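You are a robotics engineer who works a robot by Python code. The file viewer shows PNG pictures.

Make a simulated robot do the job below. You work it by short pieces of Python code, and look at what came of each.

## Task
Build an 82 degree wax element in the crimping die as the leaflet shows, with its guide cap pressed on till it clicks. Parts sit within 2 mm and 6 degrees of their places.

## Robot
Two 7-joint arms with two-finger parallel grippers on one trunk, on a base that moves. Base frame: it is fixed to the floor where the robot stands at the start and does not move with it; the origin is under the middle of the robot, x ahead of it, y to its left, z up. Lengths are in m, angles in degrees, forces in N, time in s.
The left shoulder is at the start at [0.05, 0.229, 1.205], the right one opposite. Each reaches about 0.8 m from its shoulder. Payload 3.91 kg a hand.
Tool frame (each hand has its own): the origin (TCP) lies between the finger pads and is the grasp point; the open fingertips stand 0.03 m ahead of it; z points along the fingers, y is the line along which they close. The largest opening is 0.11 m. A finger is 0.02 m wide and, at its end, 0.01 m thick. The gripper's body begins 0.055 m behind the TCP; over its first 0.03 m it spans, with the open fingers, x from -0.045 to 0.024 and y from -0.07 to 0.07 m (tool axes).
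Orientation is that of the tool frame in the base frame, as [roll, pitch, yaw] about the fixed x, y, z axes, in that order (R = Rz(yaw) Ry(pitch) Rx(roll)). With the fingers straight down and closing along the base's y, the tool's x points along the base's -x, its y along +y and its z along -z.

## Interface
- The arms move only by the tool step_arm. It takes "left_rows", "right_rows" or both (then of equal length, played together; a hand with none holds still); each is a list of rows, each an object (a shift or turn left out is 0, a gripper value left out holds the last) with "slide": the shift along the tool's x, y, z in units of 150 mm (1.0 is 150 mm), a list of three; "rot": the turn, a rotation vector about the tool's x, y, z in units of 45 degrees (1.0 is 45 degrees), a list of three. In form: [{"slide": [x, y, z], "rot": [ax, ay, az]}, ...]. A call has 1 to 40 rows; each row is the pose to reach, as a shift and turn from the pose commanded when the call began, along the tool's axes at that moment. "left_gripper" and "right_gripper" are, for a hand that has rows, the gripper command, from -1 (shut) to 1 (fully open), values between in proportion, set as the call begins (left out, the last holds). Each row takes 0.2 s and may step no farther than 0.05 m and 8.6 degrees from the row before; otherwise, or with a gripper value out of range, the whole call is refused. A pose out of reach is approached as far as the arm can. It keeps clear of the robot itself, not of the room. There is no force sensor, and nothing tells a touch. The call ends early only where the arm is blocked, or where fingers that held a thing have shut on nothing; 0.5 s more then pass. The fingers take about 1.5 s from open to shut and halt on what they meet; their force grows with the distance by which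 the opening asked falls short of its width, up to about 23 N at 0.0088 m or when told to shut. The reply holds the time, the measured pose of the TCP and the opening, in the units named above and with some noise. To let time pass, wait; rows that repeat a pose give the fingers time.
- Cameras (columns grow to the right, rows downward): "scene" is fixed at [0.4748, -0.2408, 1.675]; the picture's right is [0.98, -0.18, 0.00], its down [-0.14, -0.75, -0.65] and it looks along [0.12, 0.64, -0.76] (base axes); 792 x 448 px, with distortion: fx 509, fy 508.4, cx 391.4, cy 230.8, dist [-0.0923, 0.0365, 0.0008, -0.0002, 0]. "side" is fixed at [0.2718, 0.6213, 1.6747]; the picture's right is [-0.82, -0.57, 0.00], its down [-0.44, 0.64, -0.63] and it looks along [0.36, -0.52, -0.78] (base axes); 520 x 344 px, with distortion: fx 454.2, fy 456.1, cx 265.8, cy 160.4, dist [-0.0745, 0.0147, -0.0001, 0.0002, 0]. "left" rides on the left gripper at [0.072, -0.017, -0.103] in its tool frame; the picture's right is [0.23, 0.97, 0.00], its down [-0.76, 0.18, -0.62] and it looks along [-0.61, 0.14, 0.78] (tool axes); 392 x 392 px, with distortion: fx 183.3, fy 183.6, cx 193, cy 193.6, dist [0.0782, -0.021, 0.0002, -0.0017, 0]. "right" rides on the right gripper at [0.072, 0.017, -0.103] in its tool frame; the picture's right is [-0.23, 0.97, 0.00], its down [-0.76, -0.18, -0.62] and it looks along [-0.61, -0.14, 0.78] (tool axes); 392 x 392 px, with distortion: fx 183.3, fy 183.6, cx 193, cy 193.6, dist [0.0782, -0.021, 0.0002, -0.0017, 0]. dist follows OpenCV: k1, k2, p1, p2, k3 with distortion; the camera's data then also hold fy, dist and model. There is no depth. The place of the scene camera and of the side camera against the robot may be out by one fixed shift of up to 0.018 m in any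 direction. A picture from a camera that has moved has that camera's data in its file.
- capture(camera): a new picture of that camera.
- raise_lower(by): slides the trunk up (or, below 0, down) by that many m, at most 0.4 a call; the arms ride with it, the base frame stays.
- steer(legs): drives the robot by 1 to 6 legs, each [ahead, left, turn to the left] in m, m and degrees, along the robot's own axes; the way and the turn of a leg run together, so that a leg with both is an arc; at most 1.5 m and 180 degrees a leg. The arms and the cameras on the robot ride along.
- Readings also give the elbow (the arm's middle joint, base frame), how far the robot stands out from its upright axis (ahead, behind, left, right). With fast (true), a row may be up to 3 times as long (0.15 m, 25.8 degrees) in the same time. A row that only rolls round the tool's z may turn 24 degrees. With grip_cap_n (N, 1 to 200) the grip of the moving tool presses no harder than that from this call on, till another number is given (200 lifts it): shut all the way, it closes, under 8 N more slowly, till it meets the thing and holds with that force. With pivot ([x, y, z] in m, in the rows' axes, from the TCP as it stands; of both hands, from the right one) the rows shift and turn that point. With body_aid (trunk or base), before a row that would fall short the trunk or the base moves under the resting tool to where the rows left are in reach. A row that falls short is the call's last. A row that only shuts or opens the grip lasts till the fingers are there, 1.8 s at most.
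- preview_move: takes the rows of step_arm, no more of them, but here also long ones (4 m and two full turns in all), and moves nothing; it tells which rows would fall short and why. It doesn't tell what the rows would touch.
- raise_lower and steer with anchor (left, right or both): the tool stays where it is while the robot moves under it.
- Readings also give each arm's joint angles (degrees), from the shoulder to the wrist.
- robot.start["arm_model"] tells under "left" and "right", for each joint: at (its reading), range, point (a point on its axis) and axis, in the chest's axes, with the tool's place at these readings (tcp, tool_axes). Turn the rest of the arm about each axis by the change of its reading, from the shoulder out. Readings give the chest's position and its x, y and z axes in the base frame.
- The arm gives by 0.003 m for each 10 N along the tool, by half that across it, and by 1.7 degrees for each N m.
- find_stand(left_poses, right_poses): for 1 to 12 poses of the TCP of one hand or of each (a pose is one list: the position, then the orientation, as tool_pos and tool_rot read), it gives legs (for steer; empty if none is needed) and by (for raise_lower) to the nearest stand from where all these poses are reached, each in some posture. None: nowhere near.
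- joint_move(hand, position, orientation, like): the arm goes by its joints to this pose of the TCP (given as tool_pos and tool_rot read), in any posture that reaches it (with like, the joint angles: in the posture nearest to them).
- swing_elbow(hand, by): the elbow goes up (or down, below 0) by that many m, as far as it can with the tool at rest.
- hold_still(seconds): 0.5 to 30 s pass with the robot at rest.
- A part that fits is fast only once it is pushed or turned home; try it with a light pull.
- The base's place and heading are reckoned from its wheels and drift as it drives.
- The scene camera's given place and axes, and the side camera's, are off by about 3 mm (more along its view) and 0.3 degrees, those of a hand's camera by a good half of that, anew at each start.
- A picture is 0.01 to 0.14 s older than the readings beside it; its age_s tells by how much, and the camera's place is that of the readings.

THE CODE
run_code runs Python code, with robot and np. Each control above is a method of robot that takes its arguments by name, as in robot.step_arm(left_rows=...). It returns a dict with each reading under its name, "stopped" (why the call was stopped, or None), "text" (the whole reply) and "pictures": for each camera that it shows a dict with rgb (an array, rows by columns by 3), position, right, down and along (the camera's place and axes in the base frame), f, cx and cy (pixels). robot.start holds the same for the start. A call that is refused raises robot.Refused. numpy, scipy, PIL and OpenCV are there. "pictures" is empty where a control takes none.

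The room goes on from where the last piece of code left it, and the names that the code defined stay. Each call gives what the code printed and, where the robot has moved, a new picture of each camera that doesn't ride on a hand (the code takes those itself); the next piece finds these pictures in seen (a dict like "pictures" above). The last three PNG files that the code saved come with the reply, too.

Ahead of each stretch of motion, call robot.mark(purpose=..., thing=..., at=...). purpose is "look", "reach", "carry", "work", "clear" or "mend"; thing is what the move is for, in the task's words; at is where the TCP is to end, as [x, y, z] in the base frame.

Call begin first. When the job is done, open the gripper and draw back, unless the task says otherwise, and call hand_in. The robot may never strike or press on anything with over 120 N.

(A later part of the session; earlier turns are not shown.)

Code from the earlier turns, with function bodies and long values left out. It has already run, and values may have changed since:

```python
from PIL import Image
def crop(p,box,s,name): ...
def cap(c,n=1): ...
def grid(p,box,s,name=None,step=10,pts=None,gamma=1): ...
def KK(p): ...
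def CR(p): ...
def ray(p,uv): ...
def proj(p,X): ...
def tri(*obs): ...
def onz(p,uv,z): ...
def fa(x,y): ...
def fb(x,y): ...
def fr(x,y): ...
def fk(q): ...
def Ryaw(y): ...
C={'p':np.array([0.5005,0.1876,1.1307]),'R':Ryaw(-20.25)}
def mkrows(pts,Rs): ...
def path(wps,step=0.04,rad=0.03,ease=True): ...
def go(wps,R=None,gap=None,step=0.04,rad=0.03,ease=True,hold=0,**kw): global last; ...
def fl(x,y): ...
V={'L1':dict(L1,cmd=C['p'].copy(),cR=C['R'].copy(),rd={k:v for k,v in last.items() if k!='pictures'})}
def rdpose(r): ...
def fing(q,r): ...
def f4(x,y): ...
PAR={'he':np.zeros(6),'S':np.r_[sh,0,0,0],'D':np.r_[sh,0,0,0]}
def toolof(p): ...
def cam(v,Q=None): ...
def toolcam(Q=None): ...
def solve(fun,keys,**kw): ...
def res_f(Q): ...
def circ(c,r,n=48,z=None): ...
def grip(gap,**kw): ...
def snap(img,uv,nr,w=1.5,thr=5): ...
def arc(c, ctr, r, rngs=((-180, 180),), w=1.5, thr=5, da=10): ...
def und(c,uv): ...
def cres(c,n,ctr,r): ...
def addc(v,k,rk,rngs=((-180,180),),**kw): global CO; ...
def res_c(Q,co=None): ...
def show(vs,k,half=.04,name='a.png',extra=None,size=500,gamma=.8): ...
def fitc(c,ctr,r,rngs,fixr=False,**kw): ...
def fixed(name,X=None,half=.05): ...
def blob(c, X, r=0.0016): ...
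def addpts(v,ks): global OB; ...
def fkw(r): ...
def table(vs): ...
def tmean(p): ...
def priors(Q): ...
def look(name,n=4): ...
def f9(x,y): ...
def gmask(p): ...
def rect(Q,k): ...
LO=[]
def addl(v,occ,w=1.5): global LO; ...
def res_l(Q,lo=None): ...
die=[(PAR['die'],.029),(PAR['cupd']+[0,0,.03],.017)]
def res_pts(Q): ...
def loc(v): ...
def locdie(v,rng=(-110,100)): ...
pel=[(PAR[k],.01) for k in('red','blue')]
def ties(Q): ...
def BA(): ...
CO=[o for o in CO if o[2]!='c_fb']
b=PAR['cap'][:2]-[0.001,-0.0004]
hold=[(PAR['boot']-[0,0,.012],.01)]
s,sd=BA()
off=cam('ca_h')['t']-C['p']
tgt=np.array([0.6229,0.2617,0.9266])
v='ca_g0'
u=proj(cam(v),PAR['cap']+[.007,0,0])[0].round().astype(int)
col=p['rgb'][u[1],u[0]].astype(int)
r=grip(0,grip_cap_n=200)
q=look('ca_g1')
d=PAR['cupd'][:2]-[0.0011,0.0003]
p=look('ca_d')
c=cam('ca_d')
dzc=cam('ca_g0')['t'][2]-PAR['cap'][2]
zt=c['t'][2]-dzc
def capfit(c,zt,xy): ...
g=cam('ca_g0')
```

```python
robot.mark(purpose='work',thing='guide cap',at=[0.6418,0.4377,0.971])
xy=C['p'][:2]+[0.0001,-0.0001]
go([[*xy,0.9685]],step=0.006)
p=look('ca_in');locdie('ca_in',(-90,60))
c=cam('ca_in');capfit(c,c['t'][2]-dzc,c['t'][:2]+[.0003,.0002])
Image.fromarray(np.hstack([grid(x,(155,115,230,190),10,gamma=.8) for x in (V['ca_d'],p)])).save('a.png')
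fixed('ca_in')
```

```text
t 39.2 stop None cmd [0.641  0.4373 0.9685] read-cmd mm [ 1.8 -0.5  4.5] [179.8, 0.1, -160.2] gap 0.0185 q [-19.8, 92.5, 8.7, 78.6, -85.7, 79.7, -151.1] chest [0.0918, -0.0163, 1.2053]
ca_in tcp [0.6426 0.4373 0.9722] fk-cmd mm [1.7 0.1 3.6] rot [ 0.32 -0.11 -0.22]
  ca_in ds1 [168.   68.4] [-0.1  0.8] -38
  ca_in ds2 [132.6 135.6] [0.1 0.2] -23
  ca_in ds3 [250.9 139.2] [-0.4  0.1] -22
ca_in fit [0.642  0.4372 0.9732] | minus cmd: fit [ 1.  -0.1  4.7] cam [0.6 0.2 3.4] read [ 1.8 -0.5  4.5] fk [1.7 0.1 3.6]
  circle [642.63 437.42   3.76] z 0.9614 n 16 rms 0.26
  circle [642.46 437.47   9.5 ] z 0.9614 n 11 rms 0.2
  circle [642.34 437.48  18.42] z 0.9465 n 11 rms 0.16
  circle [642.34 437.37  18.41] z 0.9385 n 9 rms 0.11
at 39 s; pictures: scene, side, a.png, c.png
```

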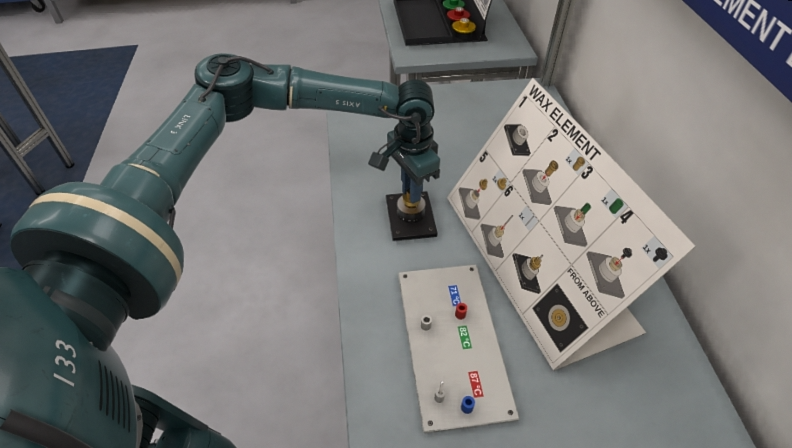

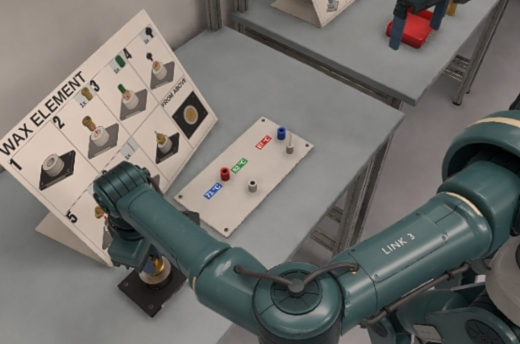

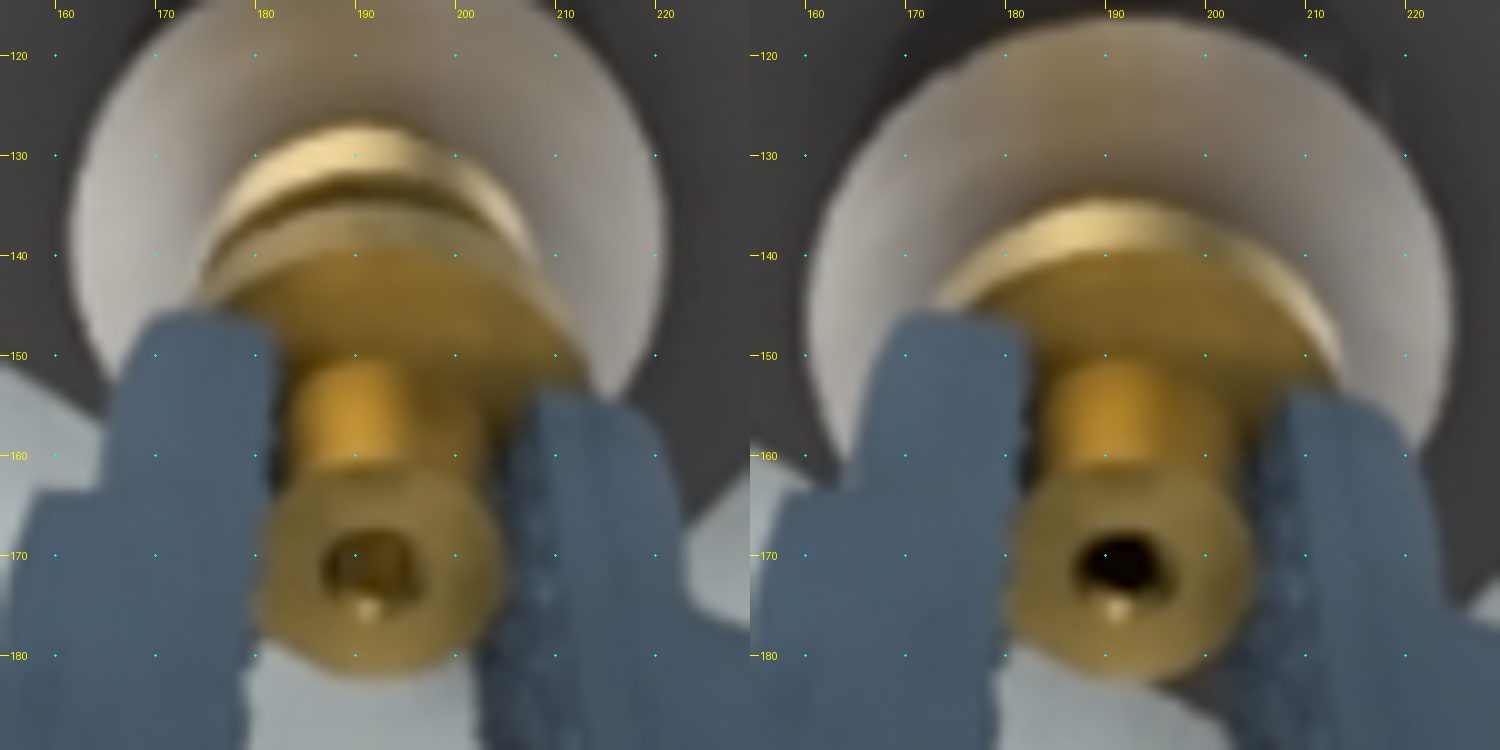

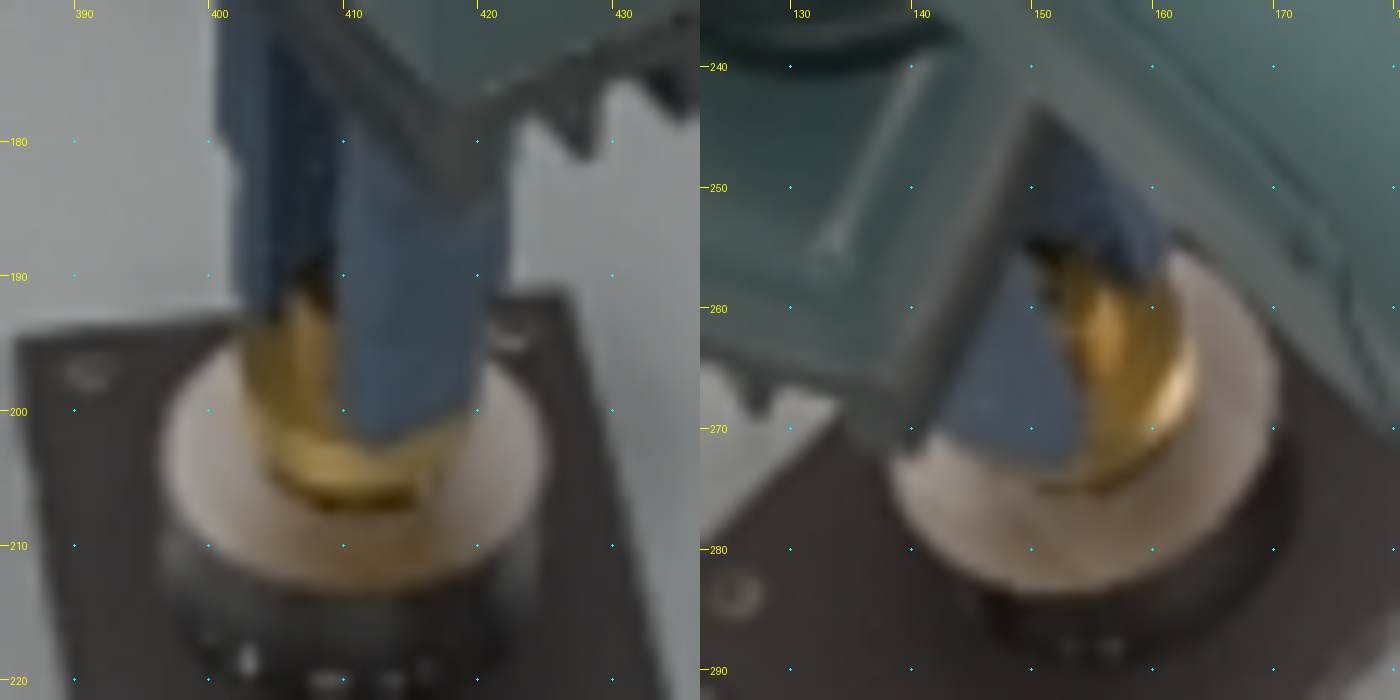

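```python
go([[*C['p'][:2],0.961]],step=0.004)
p=look('ca_p1');locdie('ca_p1',(-90,60))
c=cam('ca_p1');capfit(c,c['t'][2]-dzc,c['t'][:2]+[.0003,.0002])
Image.fromarray(np.hstack([grid(x,(155,115,230,190),10,gamma=.8) for x in (V['ca_in'],p)])).save('a.png')
fixed('ca_p1')
```

```text
t 40.0 stop None cmd [0.641  0.4373 0.961 ] read-cmd mm [ 2.2 -0.3 10.6] [179.6, 0.4, -160.1] gap 0.0185 q [-21.3, 93.6, 8.4, 78.4, -84.5, 78.1, -151.2] chest [0.0906, -0.017, 1.2053]
ca_p1 tcp [0.6428 0.4371 0.9706] fk-cmd mm [ 1.8 -0.1  9.5] rot [ 0.5  -0.15 -0.18]
  ca_p1 ds1 [167.9  67.8] [-0.1  0.4] -39
  ca_p1 ds2 [132.1 135.8] [0. 0.] -23
  ca_p1 ds3 [251.6 139.4] [-0.2 -0.1] -24
ca_p1 fit [0.6424 0.4371 0.9715] | minus cmd: fit [ 1.4 -0.2 10.5] cam [ 1.8 -0.4  8.9] read [ 2.2 -0.3 10.6] fk [ 1.8 -0.1  9.5]
  circle [643.32 437.55   3.76] z 0.9597 n 16 rms 0.23
  circle [643.25 437.7    9.5 ] z 0.9597 n 11 rms 0.19
  circle [643.05 437.57  18.42] z 0.9449 n 11 rms 0.2
  circle [642.78 437.47  18.41] z 0.9368 n 9 rms 0.07
at 40 s; pictures: scene, side, a.png, c.png
```

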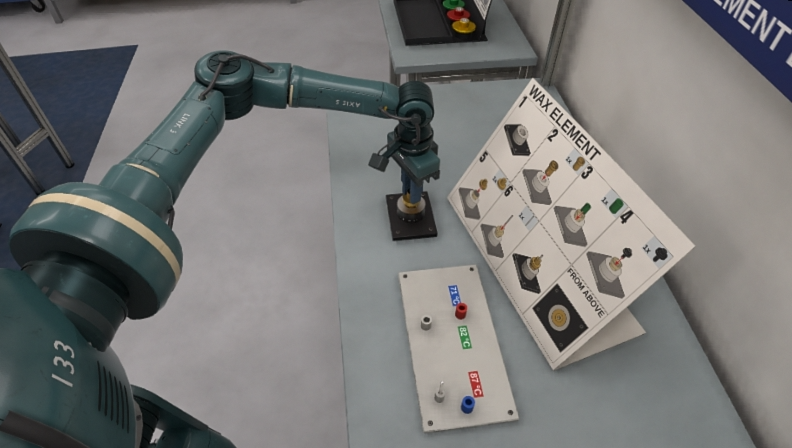

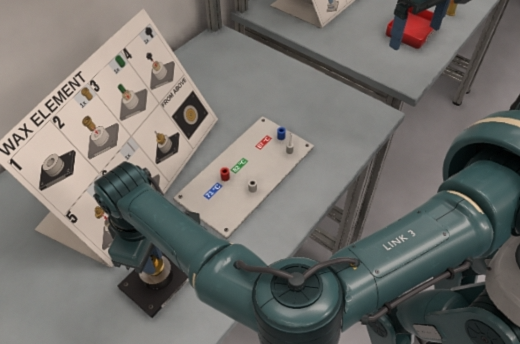

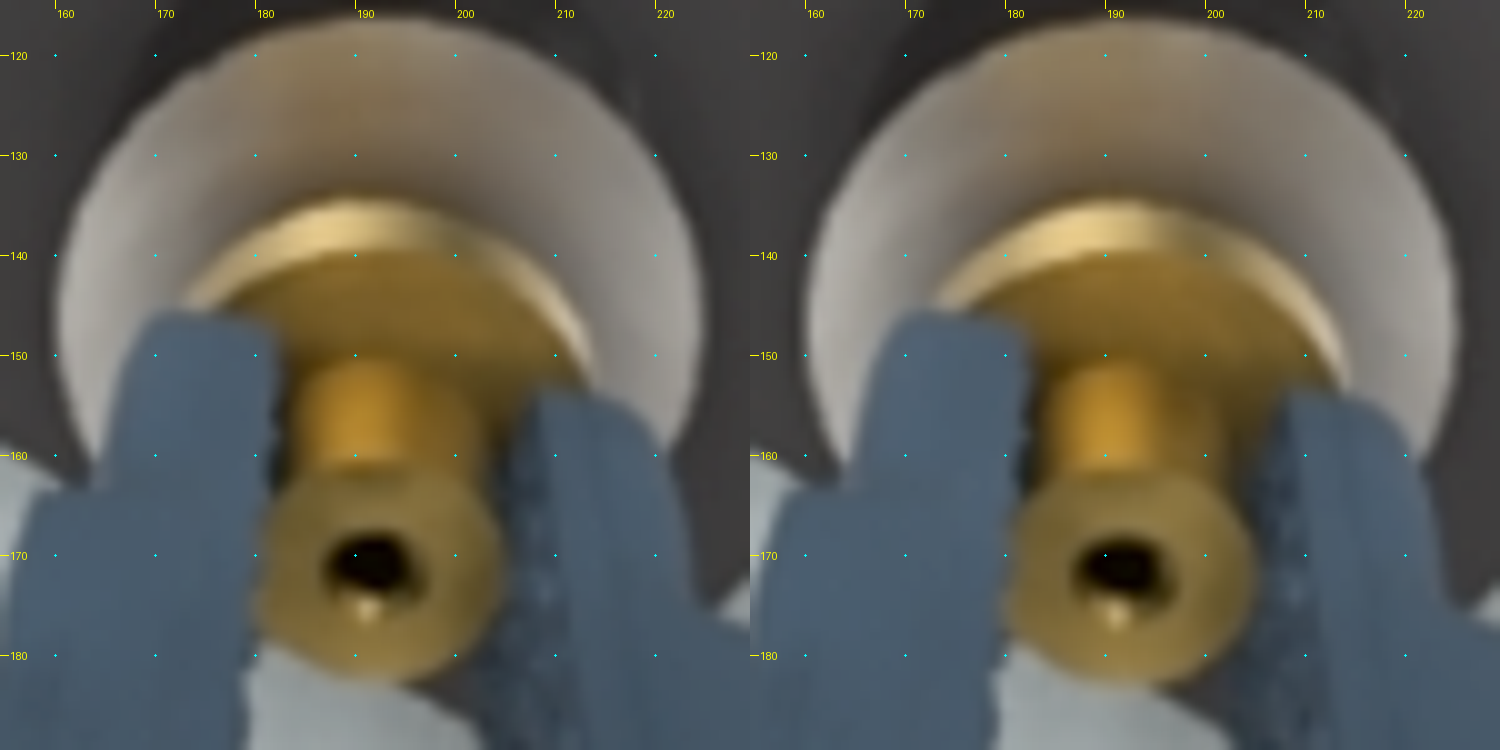

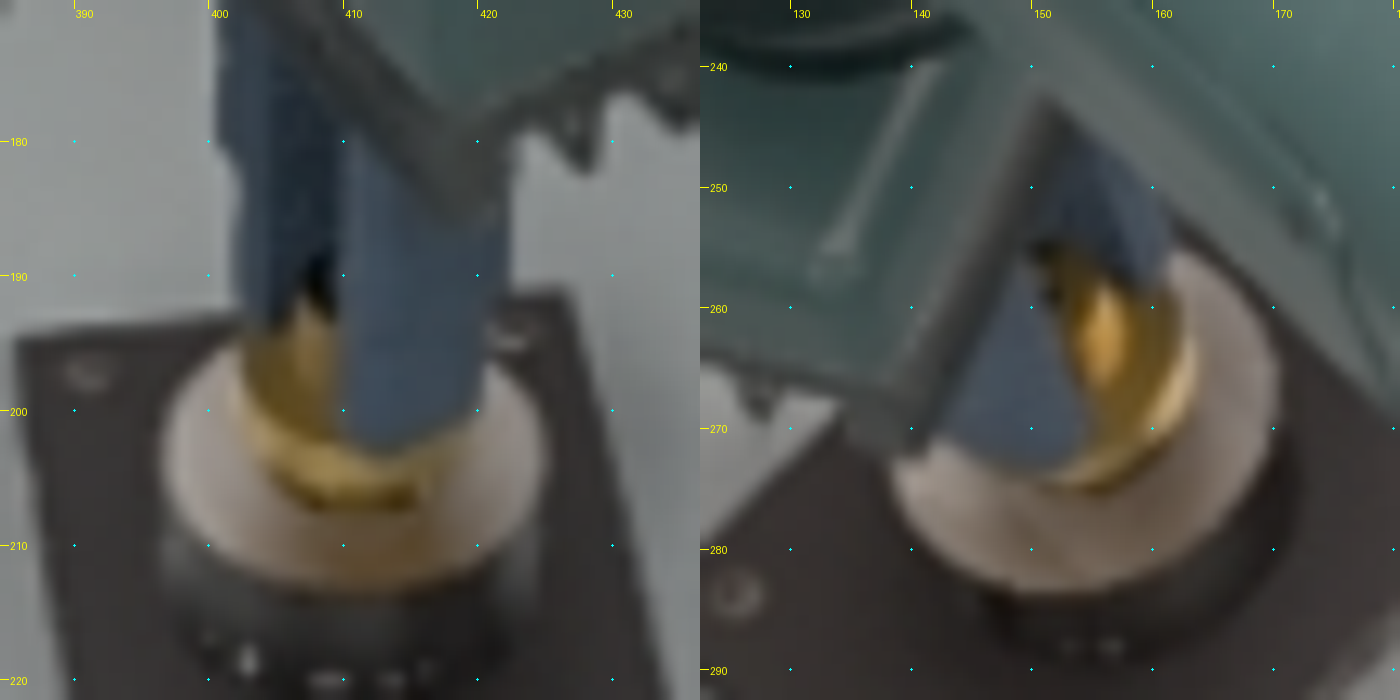

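```python
robot.mark(purpose='work',thing='guide cap',at=[0.6418,0.4377,0.978])
go([[*C['p'][:2],0.978]],step=0.006)
p=look('ca_pull');locdie('ca_pull',(-90,60))
c=cam('ca_pull');capfit(c,c['t'][2]-dzc,c['t'][:2]+[.0003,.0002])
Image.fromarray(np.hstack([grid(x,(155,115,230,190),10,gamma=.8) for x in (V['ca_p1'],p)])).save('a.png')
fixed('ca_pull')
show(['S_ca_p1','S_ca_pull','S_ca_d','D_ca_p1','D_ca_pull','D_ca_d'],PAR['die']+[0,0,.015],.035,'c.png')
```

```text
t 41.0 stop None cmd [0.641  0.4373 0.978 ] read-cmd mm [ 2.7 -0.8 -1.2] [179.7, 0.1, -160.1] gap 0.0185 q [-17.5, 91.6, 8.6, 78.9, -87.0, 81.6, -150.8] chest [0.0928, -0.0162, 1.2056]
ca_pull tcp [0.6435 0.4367 0.9774] fk-cmd mm [ 2.6 -0.6 -0.3] rot [ 0.25 -0.01 -0.24]
  ca_pull ds1 [168.8  67.6] [-1.2  1.2] -42
  ca_pull ds2 [134. 134.] [-0.8  0.9] -20
  ca_pull ds3 [249.7 137.7] [-1.4  0.9] -22
ca_pull fit [0.6423 0.4372 0.9776] | minus cmd: fit [ 1.3 -0.1 -0.4] cam [ 2.2 -0.4 -1.8] read [ 2.7 -0.8 -1.2] fk [ 2.6 -0.6 -0.3]
  circle [643.15 437.6    3.76] z 0.9658 n 16 rms 0.09
  circle [643.05 437.71   9.5 ] z 0.9658 n 12 rms 0.5
  circle [642.75 437.6   18.42] z 0.951 n 10 rms 0.33
  circle [642.38 437.37  18.41] z 0.9429 n 9 rms 0.36
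at 41 s; pictures: scene, side, a.png, c.png
```

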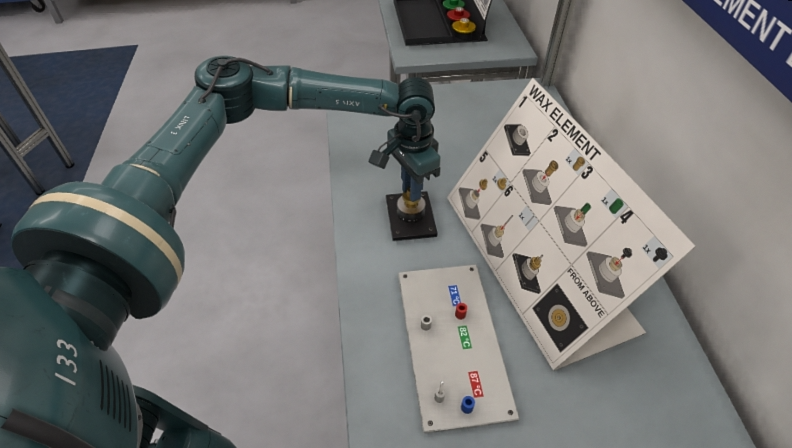

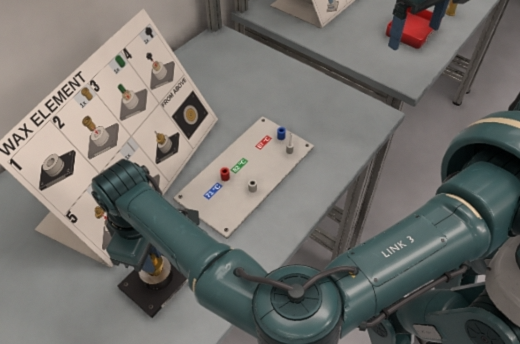

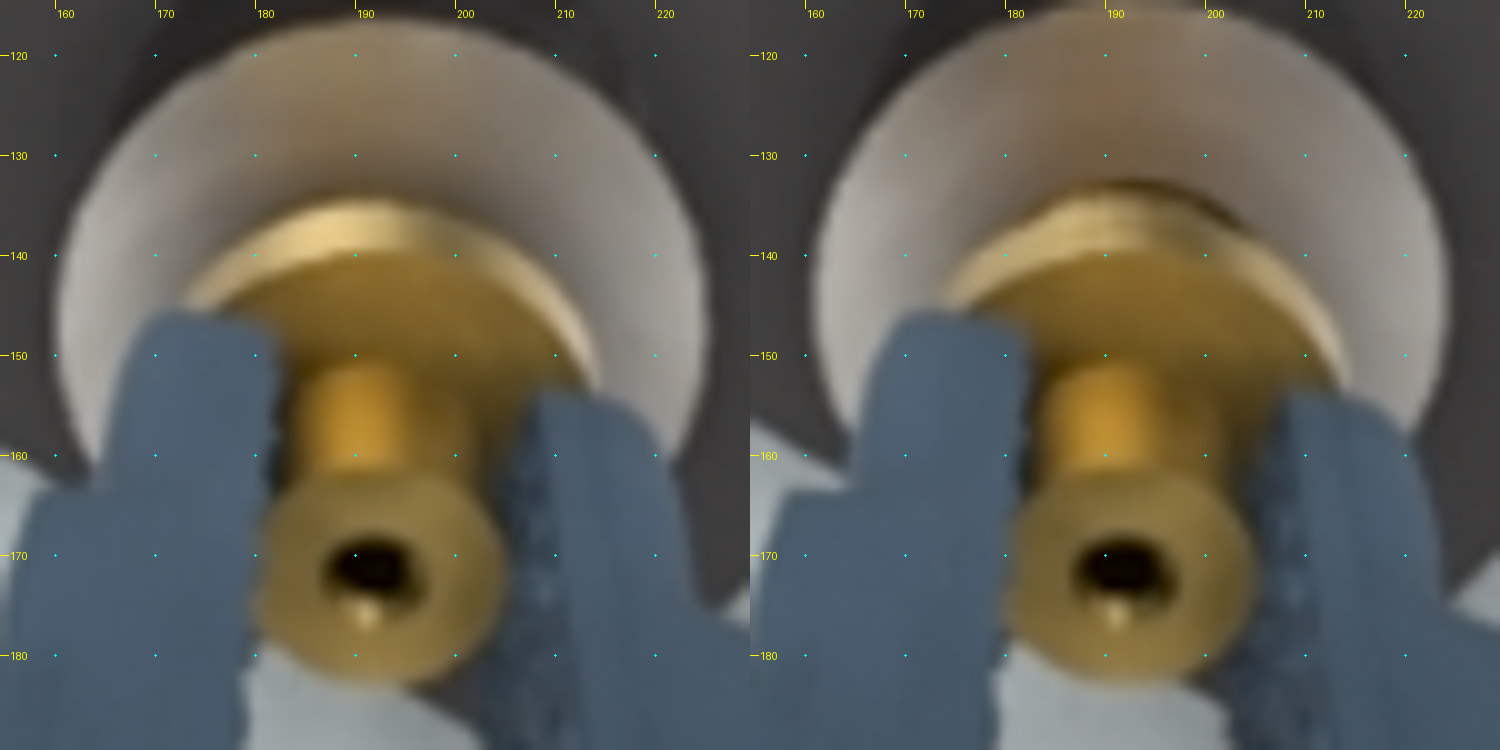

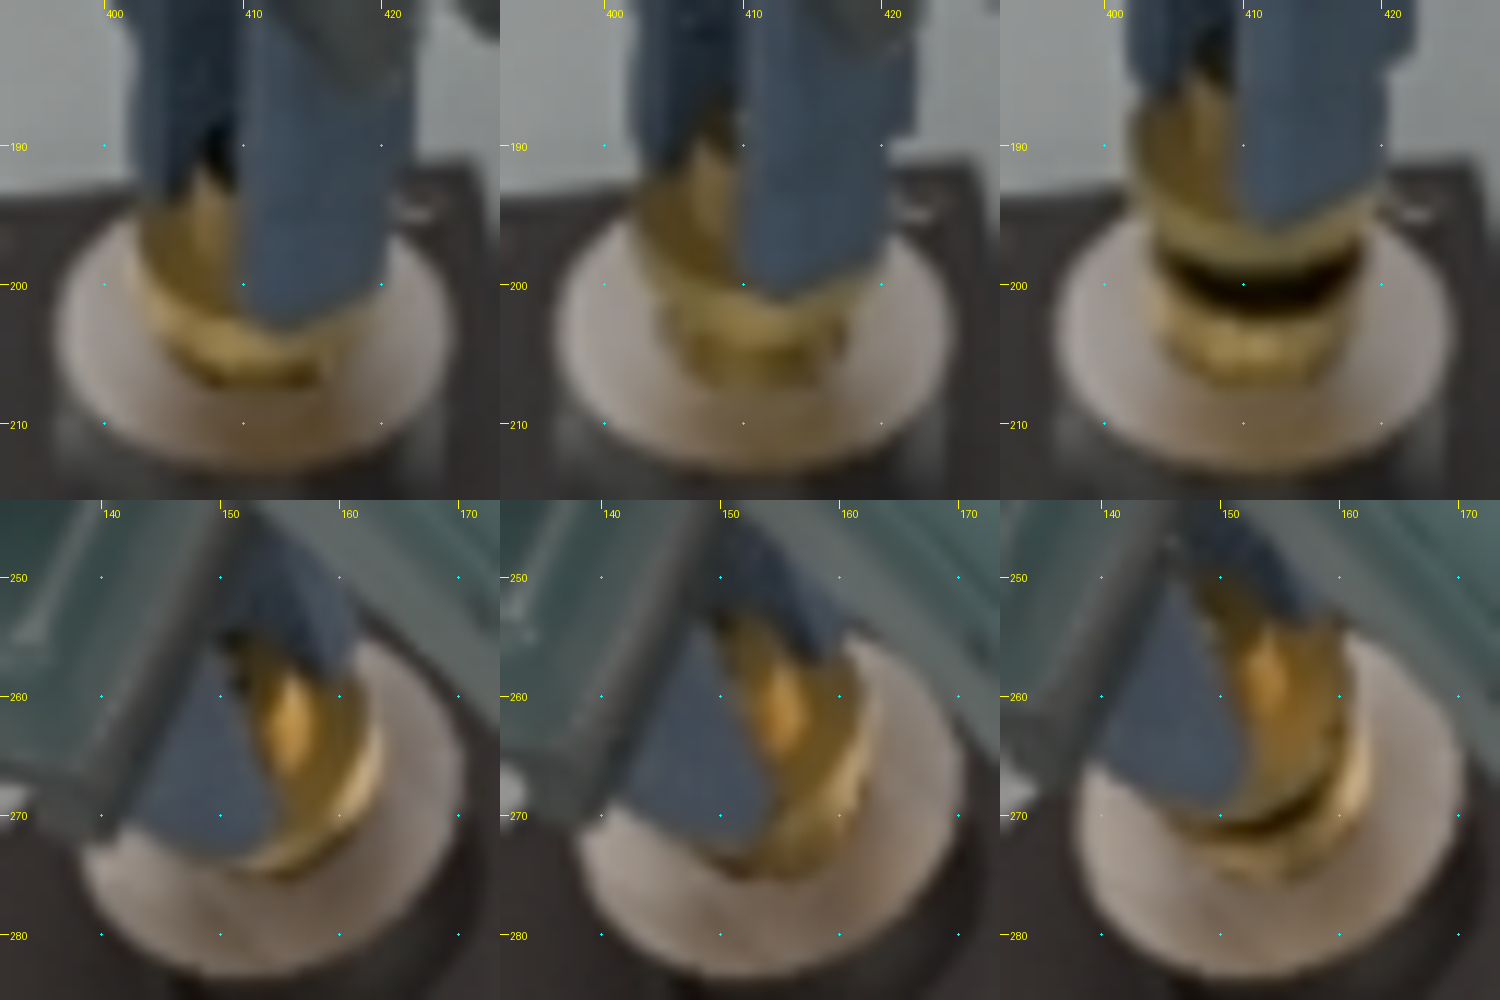

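```python
V['S_ca_pull']=cap('scene',24);V['D_ca_pull']=cap('side',24);V['ca_pull']['rgb']=cap('left',16)['rgb']
k=PAR['cupd']
def panel(v,box,s,pts=None,sat=False):
    c=cam(v);a=c['rgb']
    if sat:
        f=a.astype(float);y=(f[...,0]+f[...,1]-2*f[...,2])/(f.sum(2)+20);a=np.repeat(np.clip(y*500,0,255).astype(np.uint8)[...,None],3,2)
    return np.array(grid(a,box,s,pts=None if pts is None else proj(c,pts),step=1000,gamma=.8))
col=circ(k,.0161,72,z=.932)
vs=['S0','S_cup_done','S_ca_d','S_ca_pull','S_ca_p1']
Image.fromarray(np.vstack([np.hstack([panel(v,(399,193,423,213),14,P,sat) for v in vs]) for P,sat in((None,0),(col,0),(col,1))])).save('a.png')
vs=['D0','D_cup_done','D_ca_d','D_ca_pull','D_ca_p1']
Image.fromarray(np.vstack([np.hstack([panel(v,(142,259,166,279),14,P,sat) for v in vs]) for P,sat in((None,0),(col,0),(col,1))])).save('b.png')
vs=['bo_rel','ca_d','ca_pull']
Image.fromarray(np.vstack([np.hstack([panel(v,(170,122,216,150),12,P) for v in vs]) for P in(None,col,circ(PAR['die'],.0136,72))])).save('c.png')
```

```text
at 41 s; pictures: a.png, b.png, c.png
```

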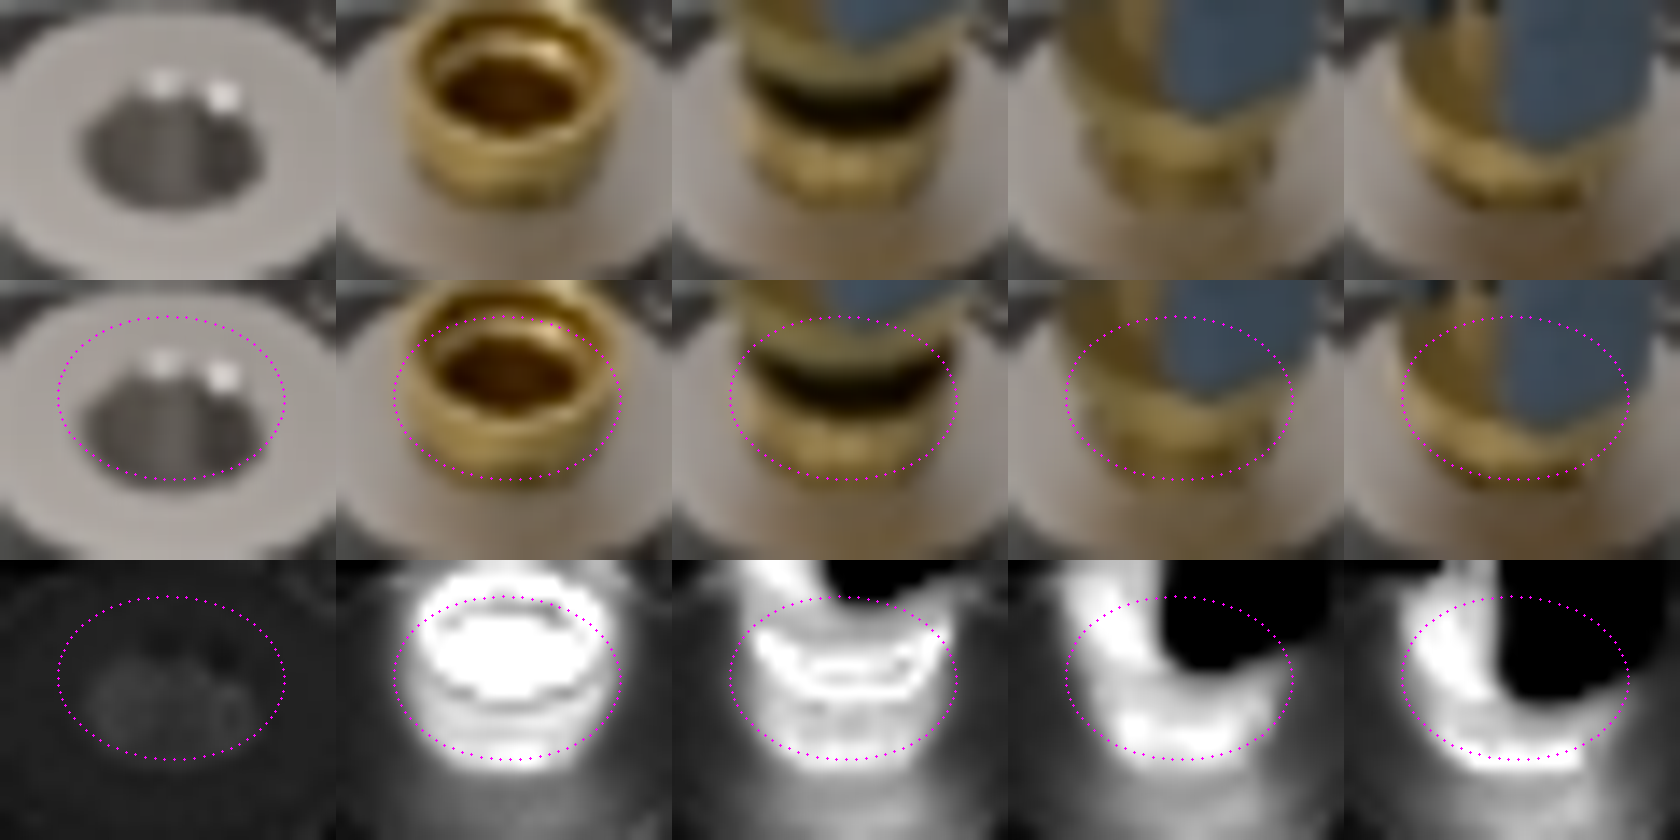

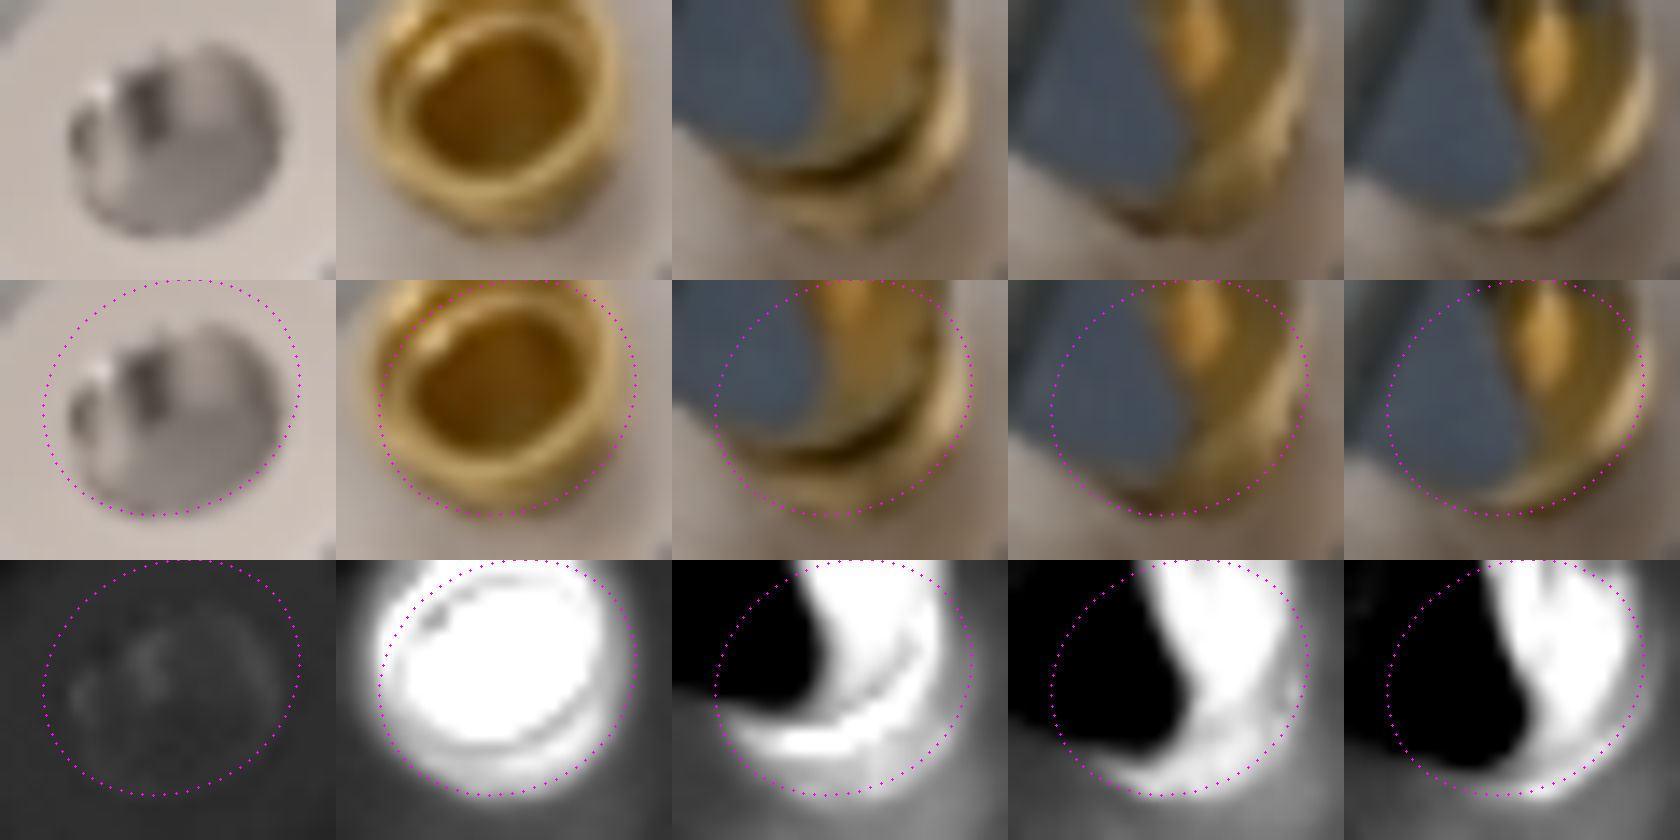

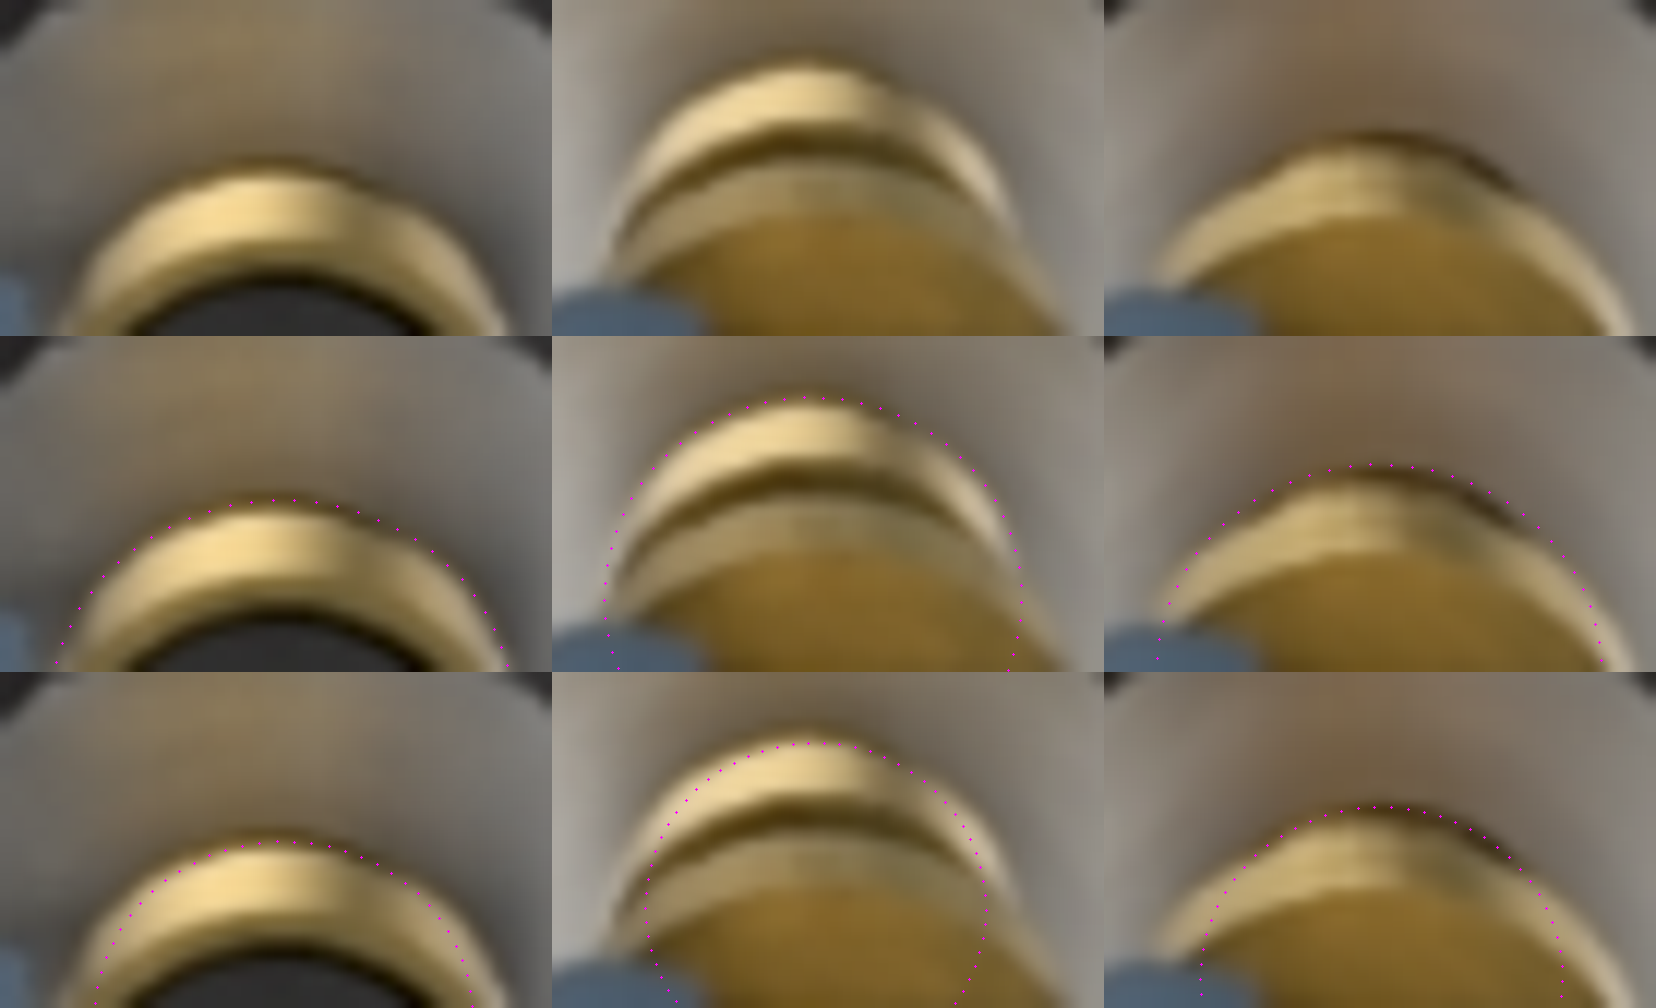

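```python
robot.mark(purpose='work',thing='guide cap',at=[0.642,0.4377,0.972])
go([[0.6408,0.4376,0.9695]],step=0.005)
p=look('ca_back');locdie('ca_back',(-90,60))
robot.mark(purpose='clear',thing='guide cap',at=[0.642,0.4377,0.992])
grip(0.042)
p=look('ca_rel');locdie('ca_rel',(-90,60))
Image.fromarray(np.hstack([grid(x,(155,115,230,190),10,gamma=.8) for x in (V['ca_back'],p)])).save('a.png')
fixed('ca_rel')
show(['S0','D0','L1','cup_h','cup_h2','bo_h'],np.r_[PAR['pin'][:2],.92],.04,'b.png',extra=np.array([np.r_[PAR['pin'][:2],z] for z in (.892,.906,.92,.935,PAR['pin'][2])]),gamma=1.5)
print(PAR['pin'])
```

```text
t 42.0 stop None cmd [0.6408 0.4376 0.9695] read-cmd mm [ 2.4 -0.4  2. ] [179.8, 0.2, -160.2] gap 0.0185 q [-19.5, 92.8, 7.9, 78.6, -85.2, 79.2, -151.1] chest [0.0923, -0.0166, 1.2058]
ca_back tcp [0.6431 0.4367 0.9716] fk-cmd mm [ 2.5 -1.1  2.2] rot [ 0.23 -0.05 -0.17]
  ca_back ds1 [168.1  68.5] [-1.1  0.8] -37
  ca_back ds2 [132.3 136.1] [-0.9  0.4] -23
  ca_back ds3 [251.3 139.9] [-1.   0.4] -23
ca_back fit [0.6422 0.4372 0.9717] | minus cmd: fit [ 1.4 -0.4  2.2] cam [ 0.7 -0.4  1.4] read [ 2.4 -0.4  2. ] fk [ 2.5 -1.1  2.2]
t 42.7 stop None cmd [0.6408 0.4376 0.9695] read-cmd mm [ 2.5 -0.4  1.5] [179.8, 0.3, -160.2] gap 0.0421 q [-19.4, 92.7, 7.9, 78.7, -85.5, 79.1, -151.0] chest [0.0927, -0.0166, 1.2057]
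ca_rel tcp [0.6438 0.4367 0.971 ] fk-cmd mm [ 3.3 -1.1  1.7] rot [ 0.32 -0.16 -0.19]
  ca_rel ds1 [168.6  68.4] [-0.9  1.8] -41
  ca_rel ds2 [132.5 136.2] [-0.8  1.1] -24
  ca_rel ds3 [252.1 140.1] [-0.9  1.2] -24
ca_rel fit [0.6425 0.4367 0.9709] | minus cmd: fit [ 1.7 -0.9  1.4] cam [ 1.5 -0.4  0.4] read [ 2.5 -0.4  1.5] fk [ 3.3 -1.1  1.7]
[0.6066 0.0492 0.9493]
at 43 s; pictures: scene, side, a.png, c.png, b.png
```

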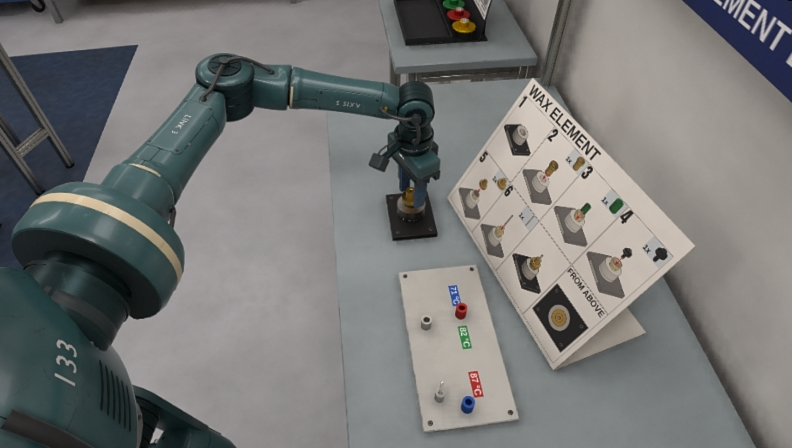

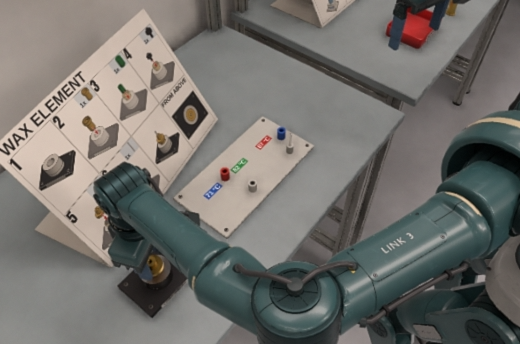

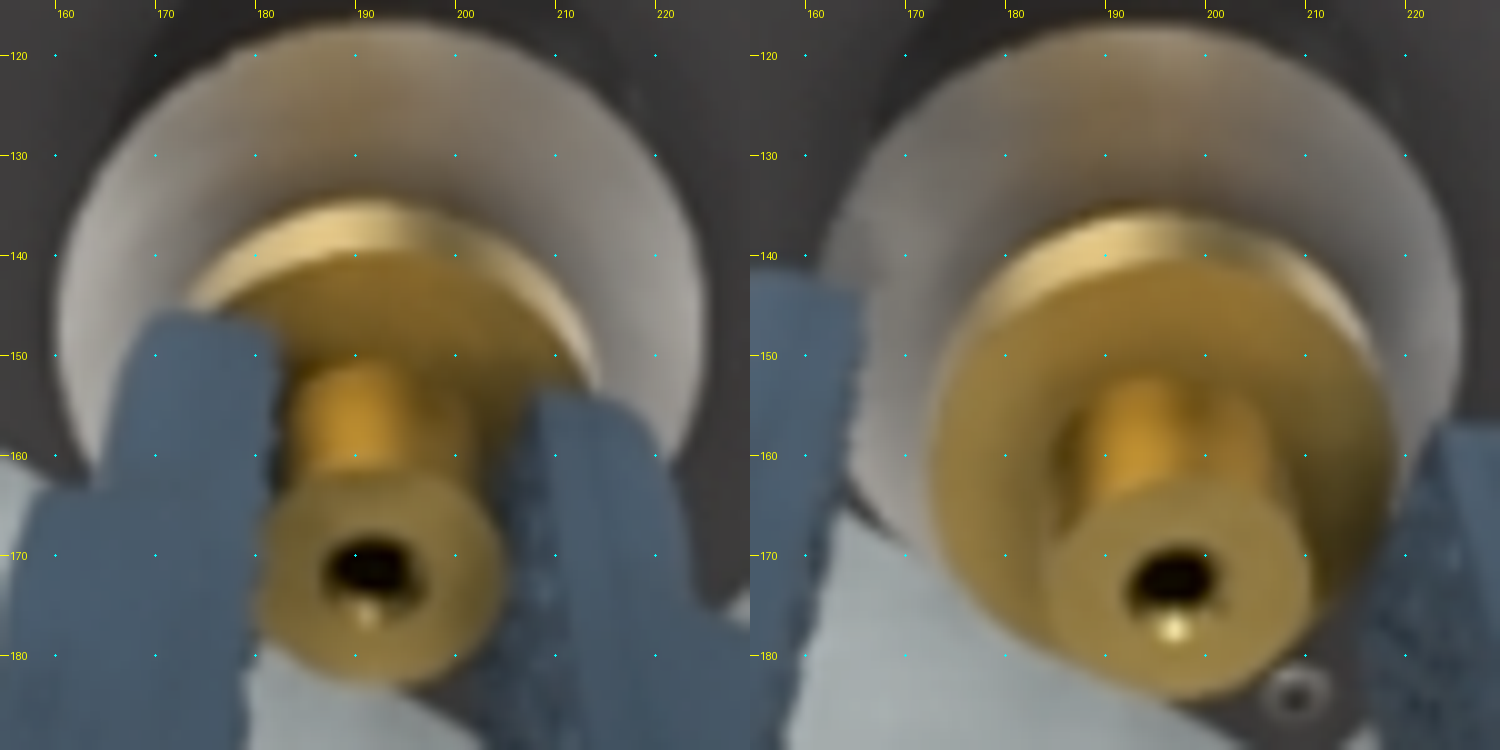

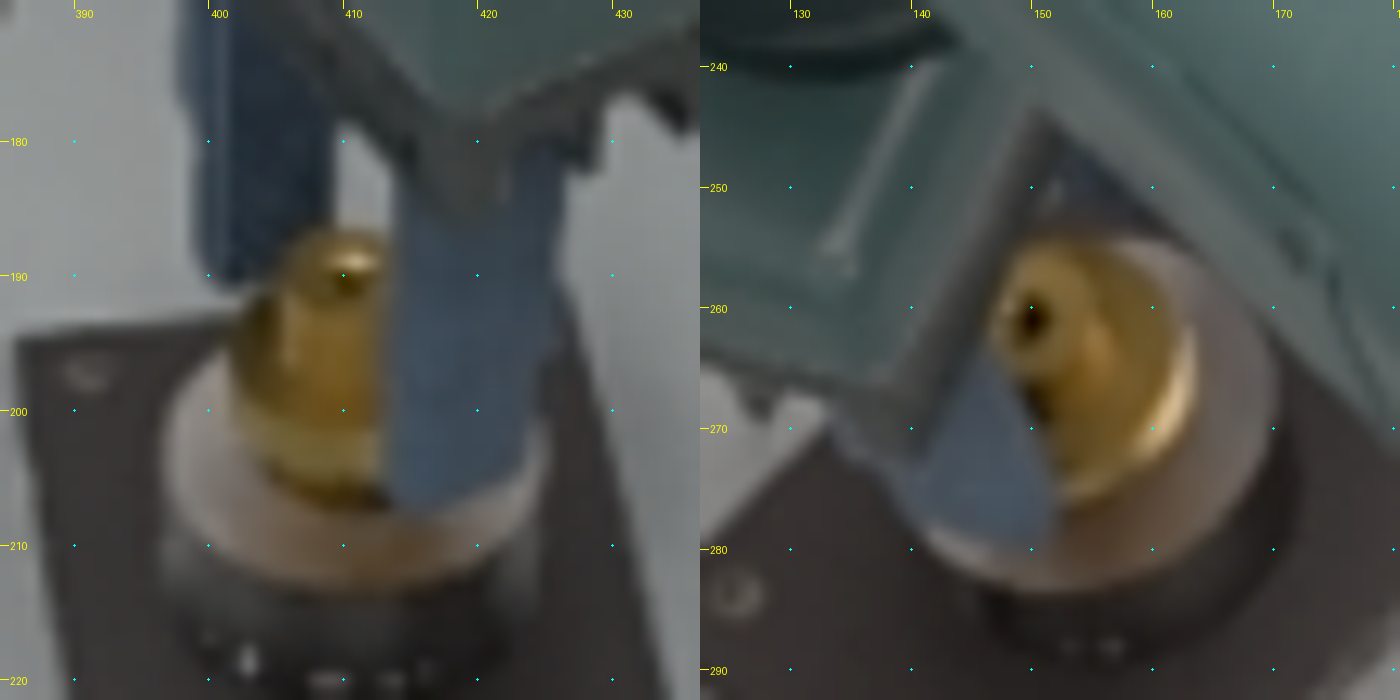

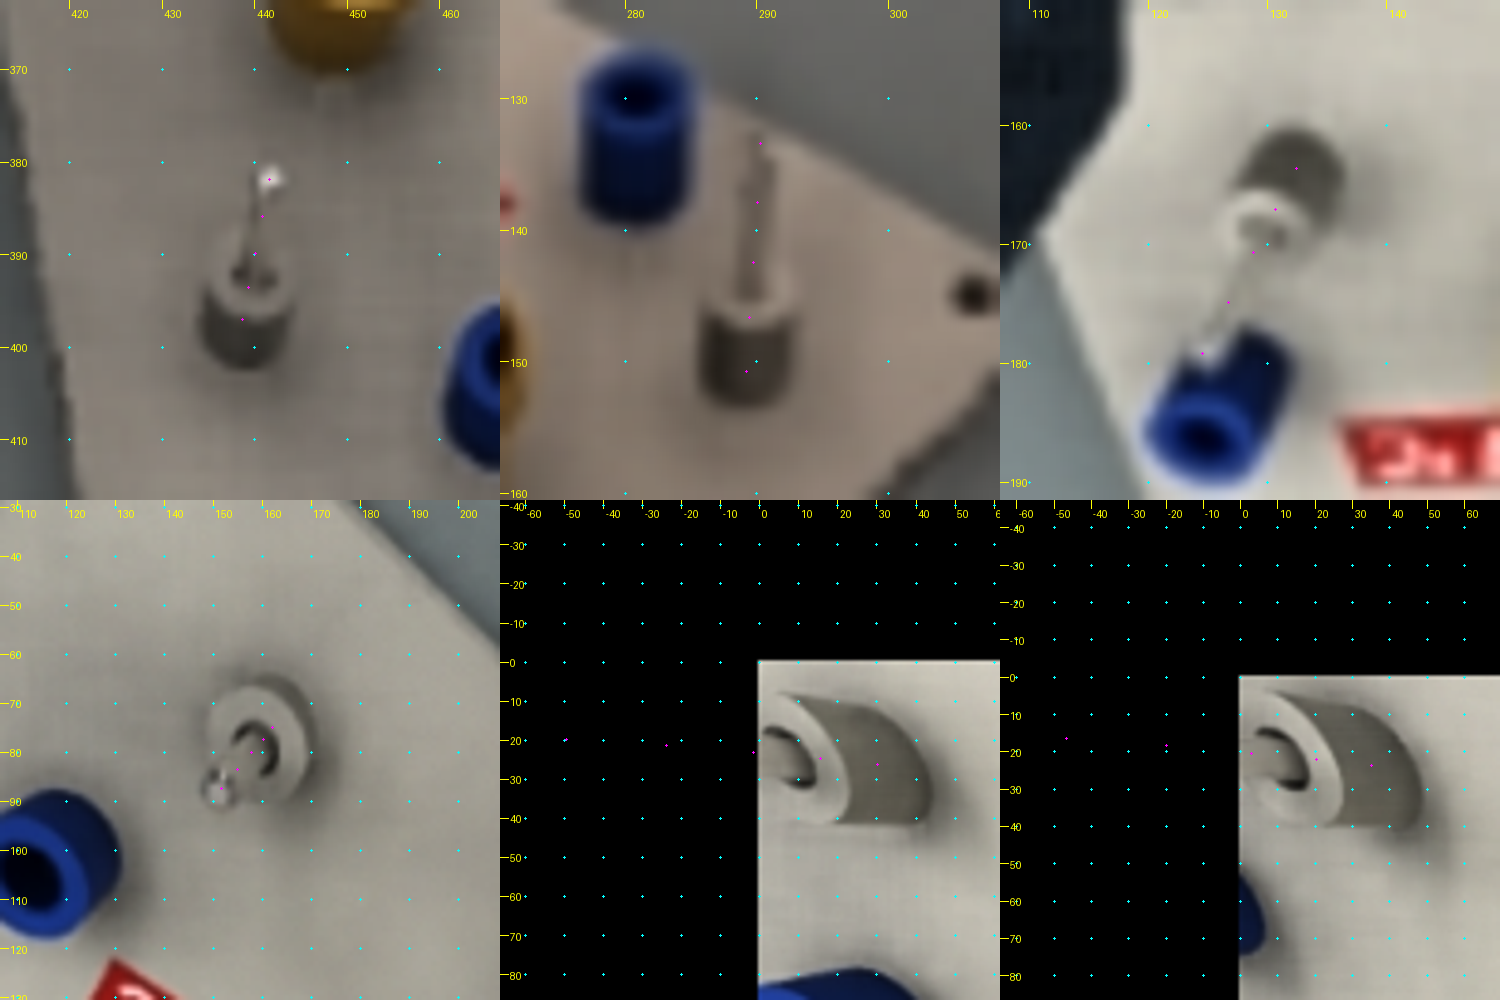

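```python
go([[*C['p'][:2],0.998]],step=0.015,gap=0.046)
p=look('ca_up');locdie('ca_up',(-100,100))
c=cam('ca_up')
capfit(c,0.960,PAR['cupd'][:2])
grid(p,(155,105,230,180),10,'a.png',gamma=.8,pts=proj(c,np.vstack([circ(PAR['die'],.0184,z=.9453),circ(PAR['die'],.0095,z=.9602),circ(PAR['die'],.0038,16,z=.9602)])))
fixed('ca_up')
```

```text
t 43.7 stop None cmd [0.6408 0.4376 0.998 ] read-cmd mm [2.  0.2 0.6] [-179.8, -0.1, -160.1] gap 0.0462 q [-12.8, 88.7, 11.2, 79.1, -90.7, 88.1, -151.1] chest [0.0928, -0.0166, 1.2057]
ca_up tcp [0.6428 0.437  0.9983] fk-cmd mm [ 2.3 -0.8  0.5] rot [-0.22 -0.02 -0.14]
  ca_up ds1 [171.3  65.9] [-0.9  0.8] -32
  ca_up ds2 [139.  126.9] [-0.5  0.4] -20
  ca_up ds3 [245.6 130.8] [-0.7  0.4] -20
ca_up fit [0.642  0.4374 0.9986] | minus cmd: fit [ 1.2 -0.2  0.6] cam [-0.1  0.1 -1. ] read [2.  0.2 0.6] fk [ 2.3 -0.8  0.5]
  circle [642.42 437.89   3.76] z 0.96 n 15 rms 0.62
  circle [642.68 438.13   9.5 ] z 0.96 n 11 rms 0.43
  circle [641.33 438.42  18.42] z 0.9451 n 8 rms 0.38
  circle [642.15 437.62  18.41] z 0.9371 n 9 rms 0.07
at 44 s; pictures: scene, side, a.png, c.png
```

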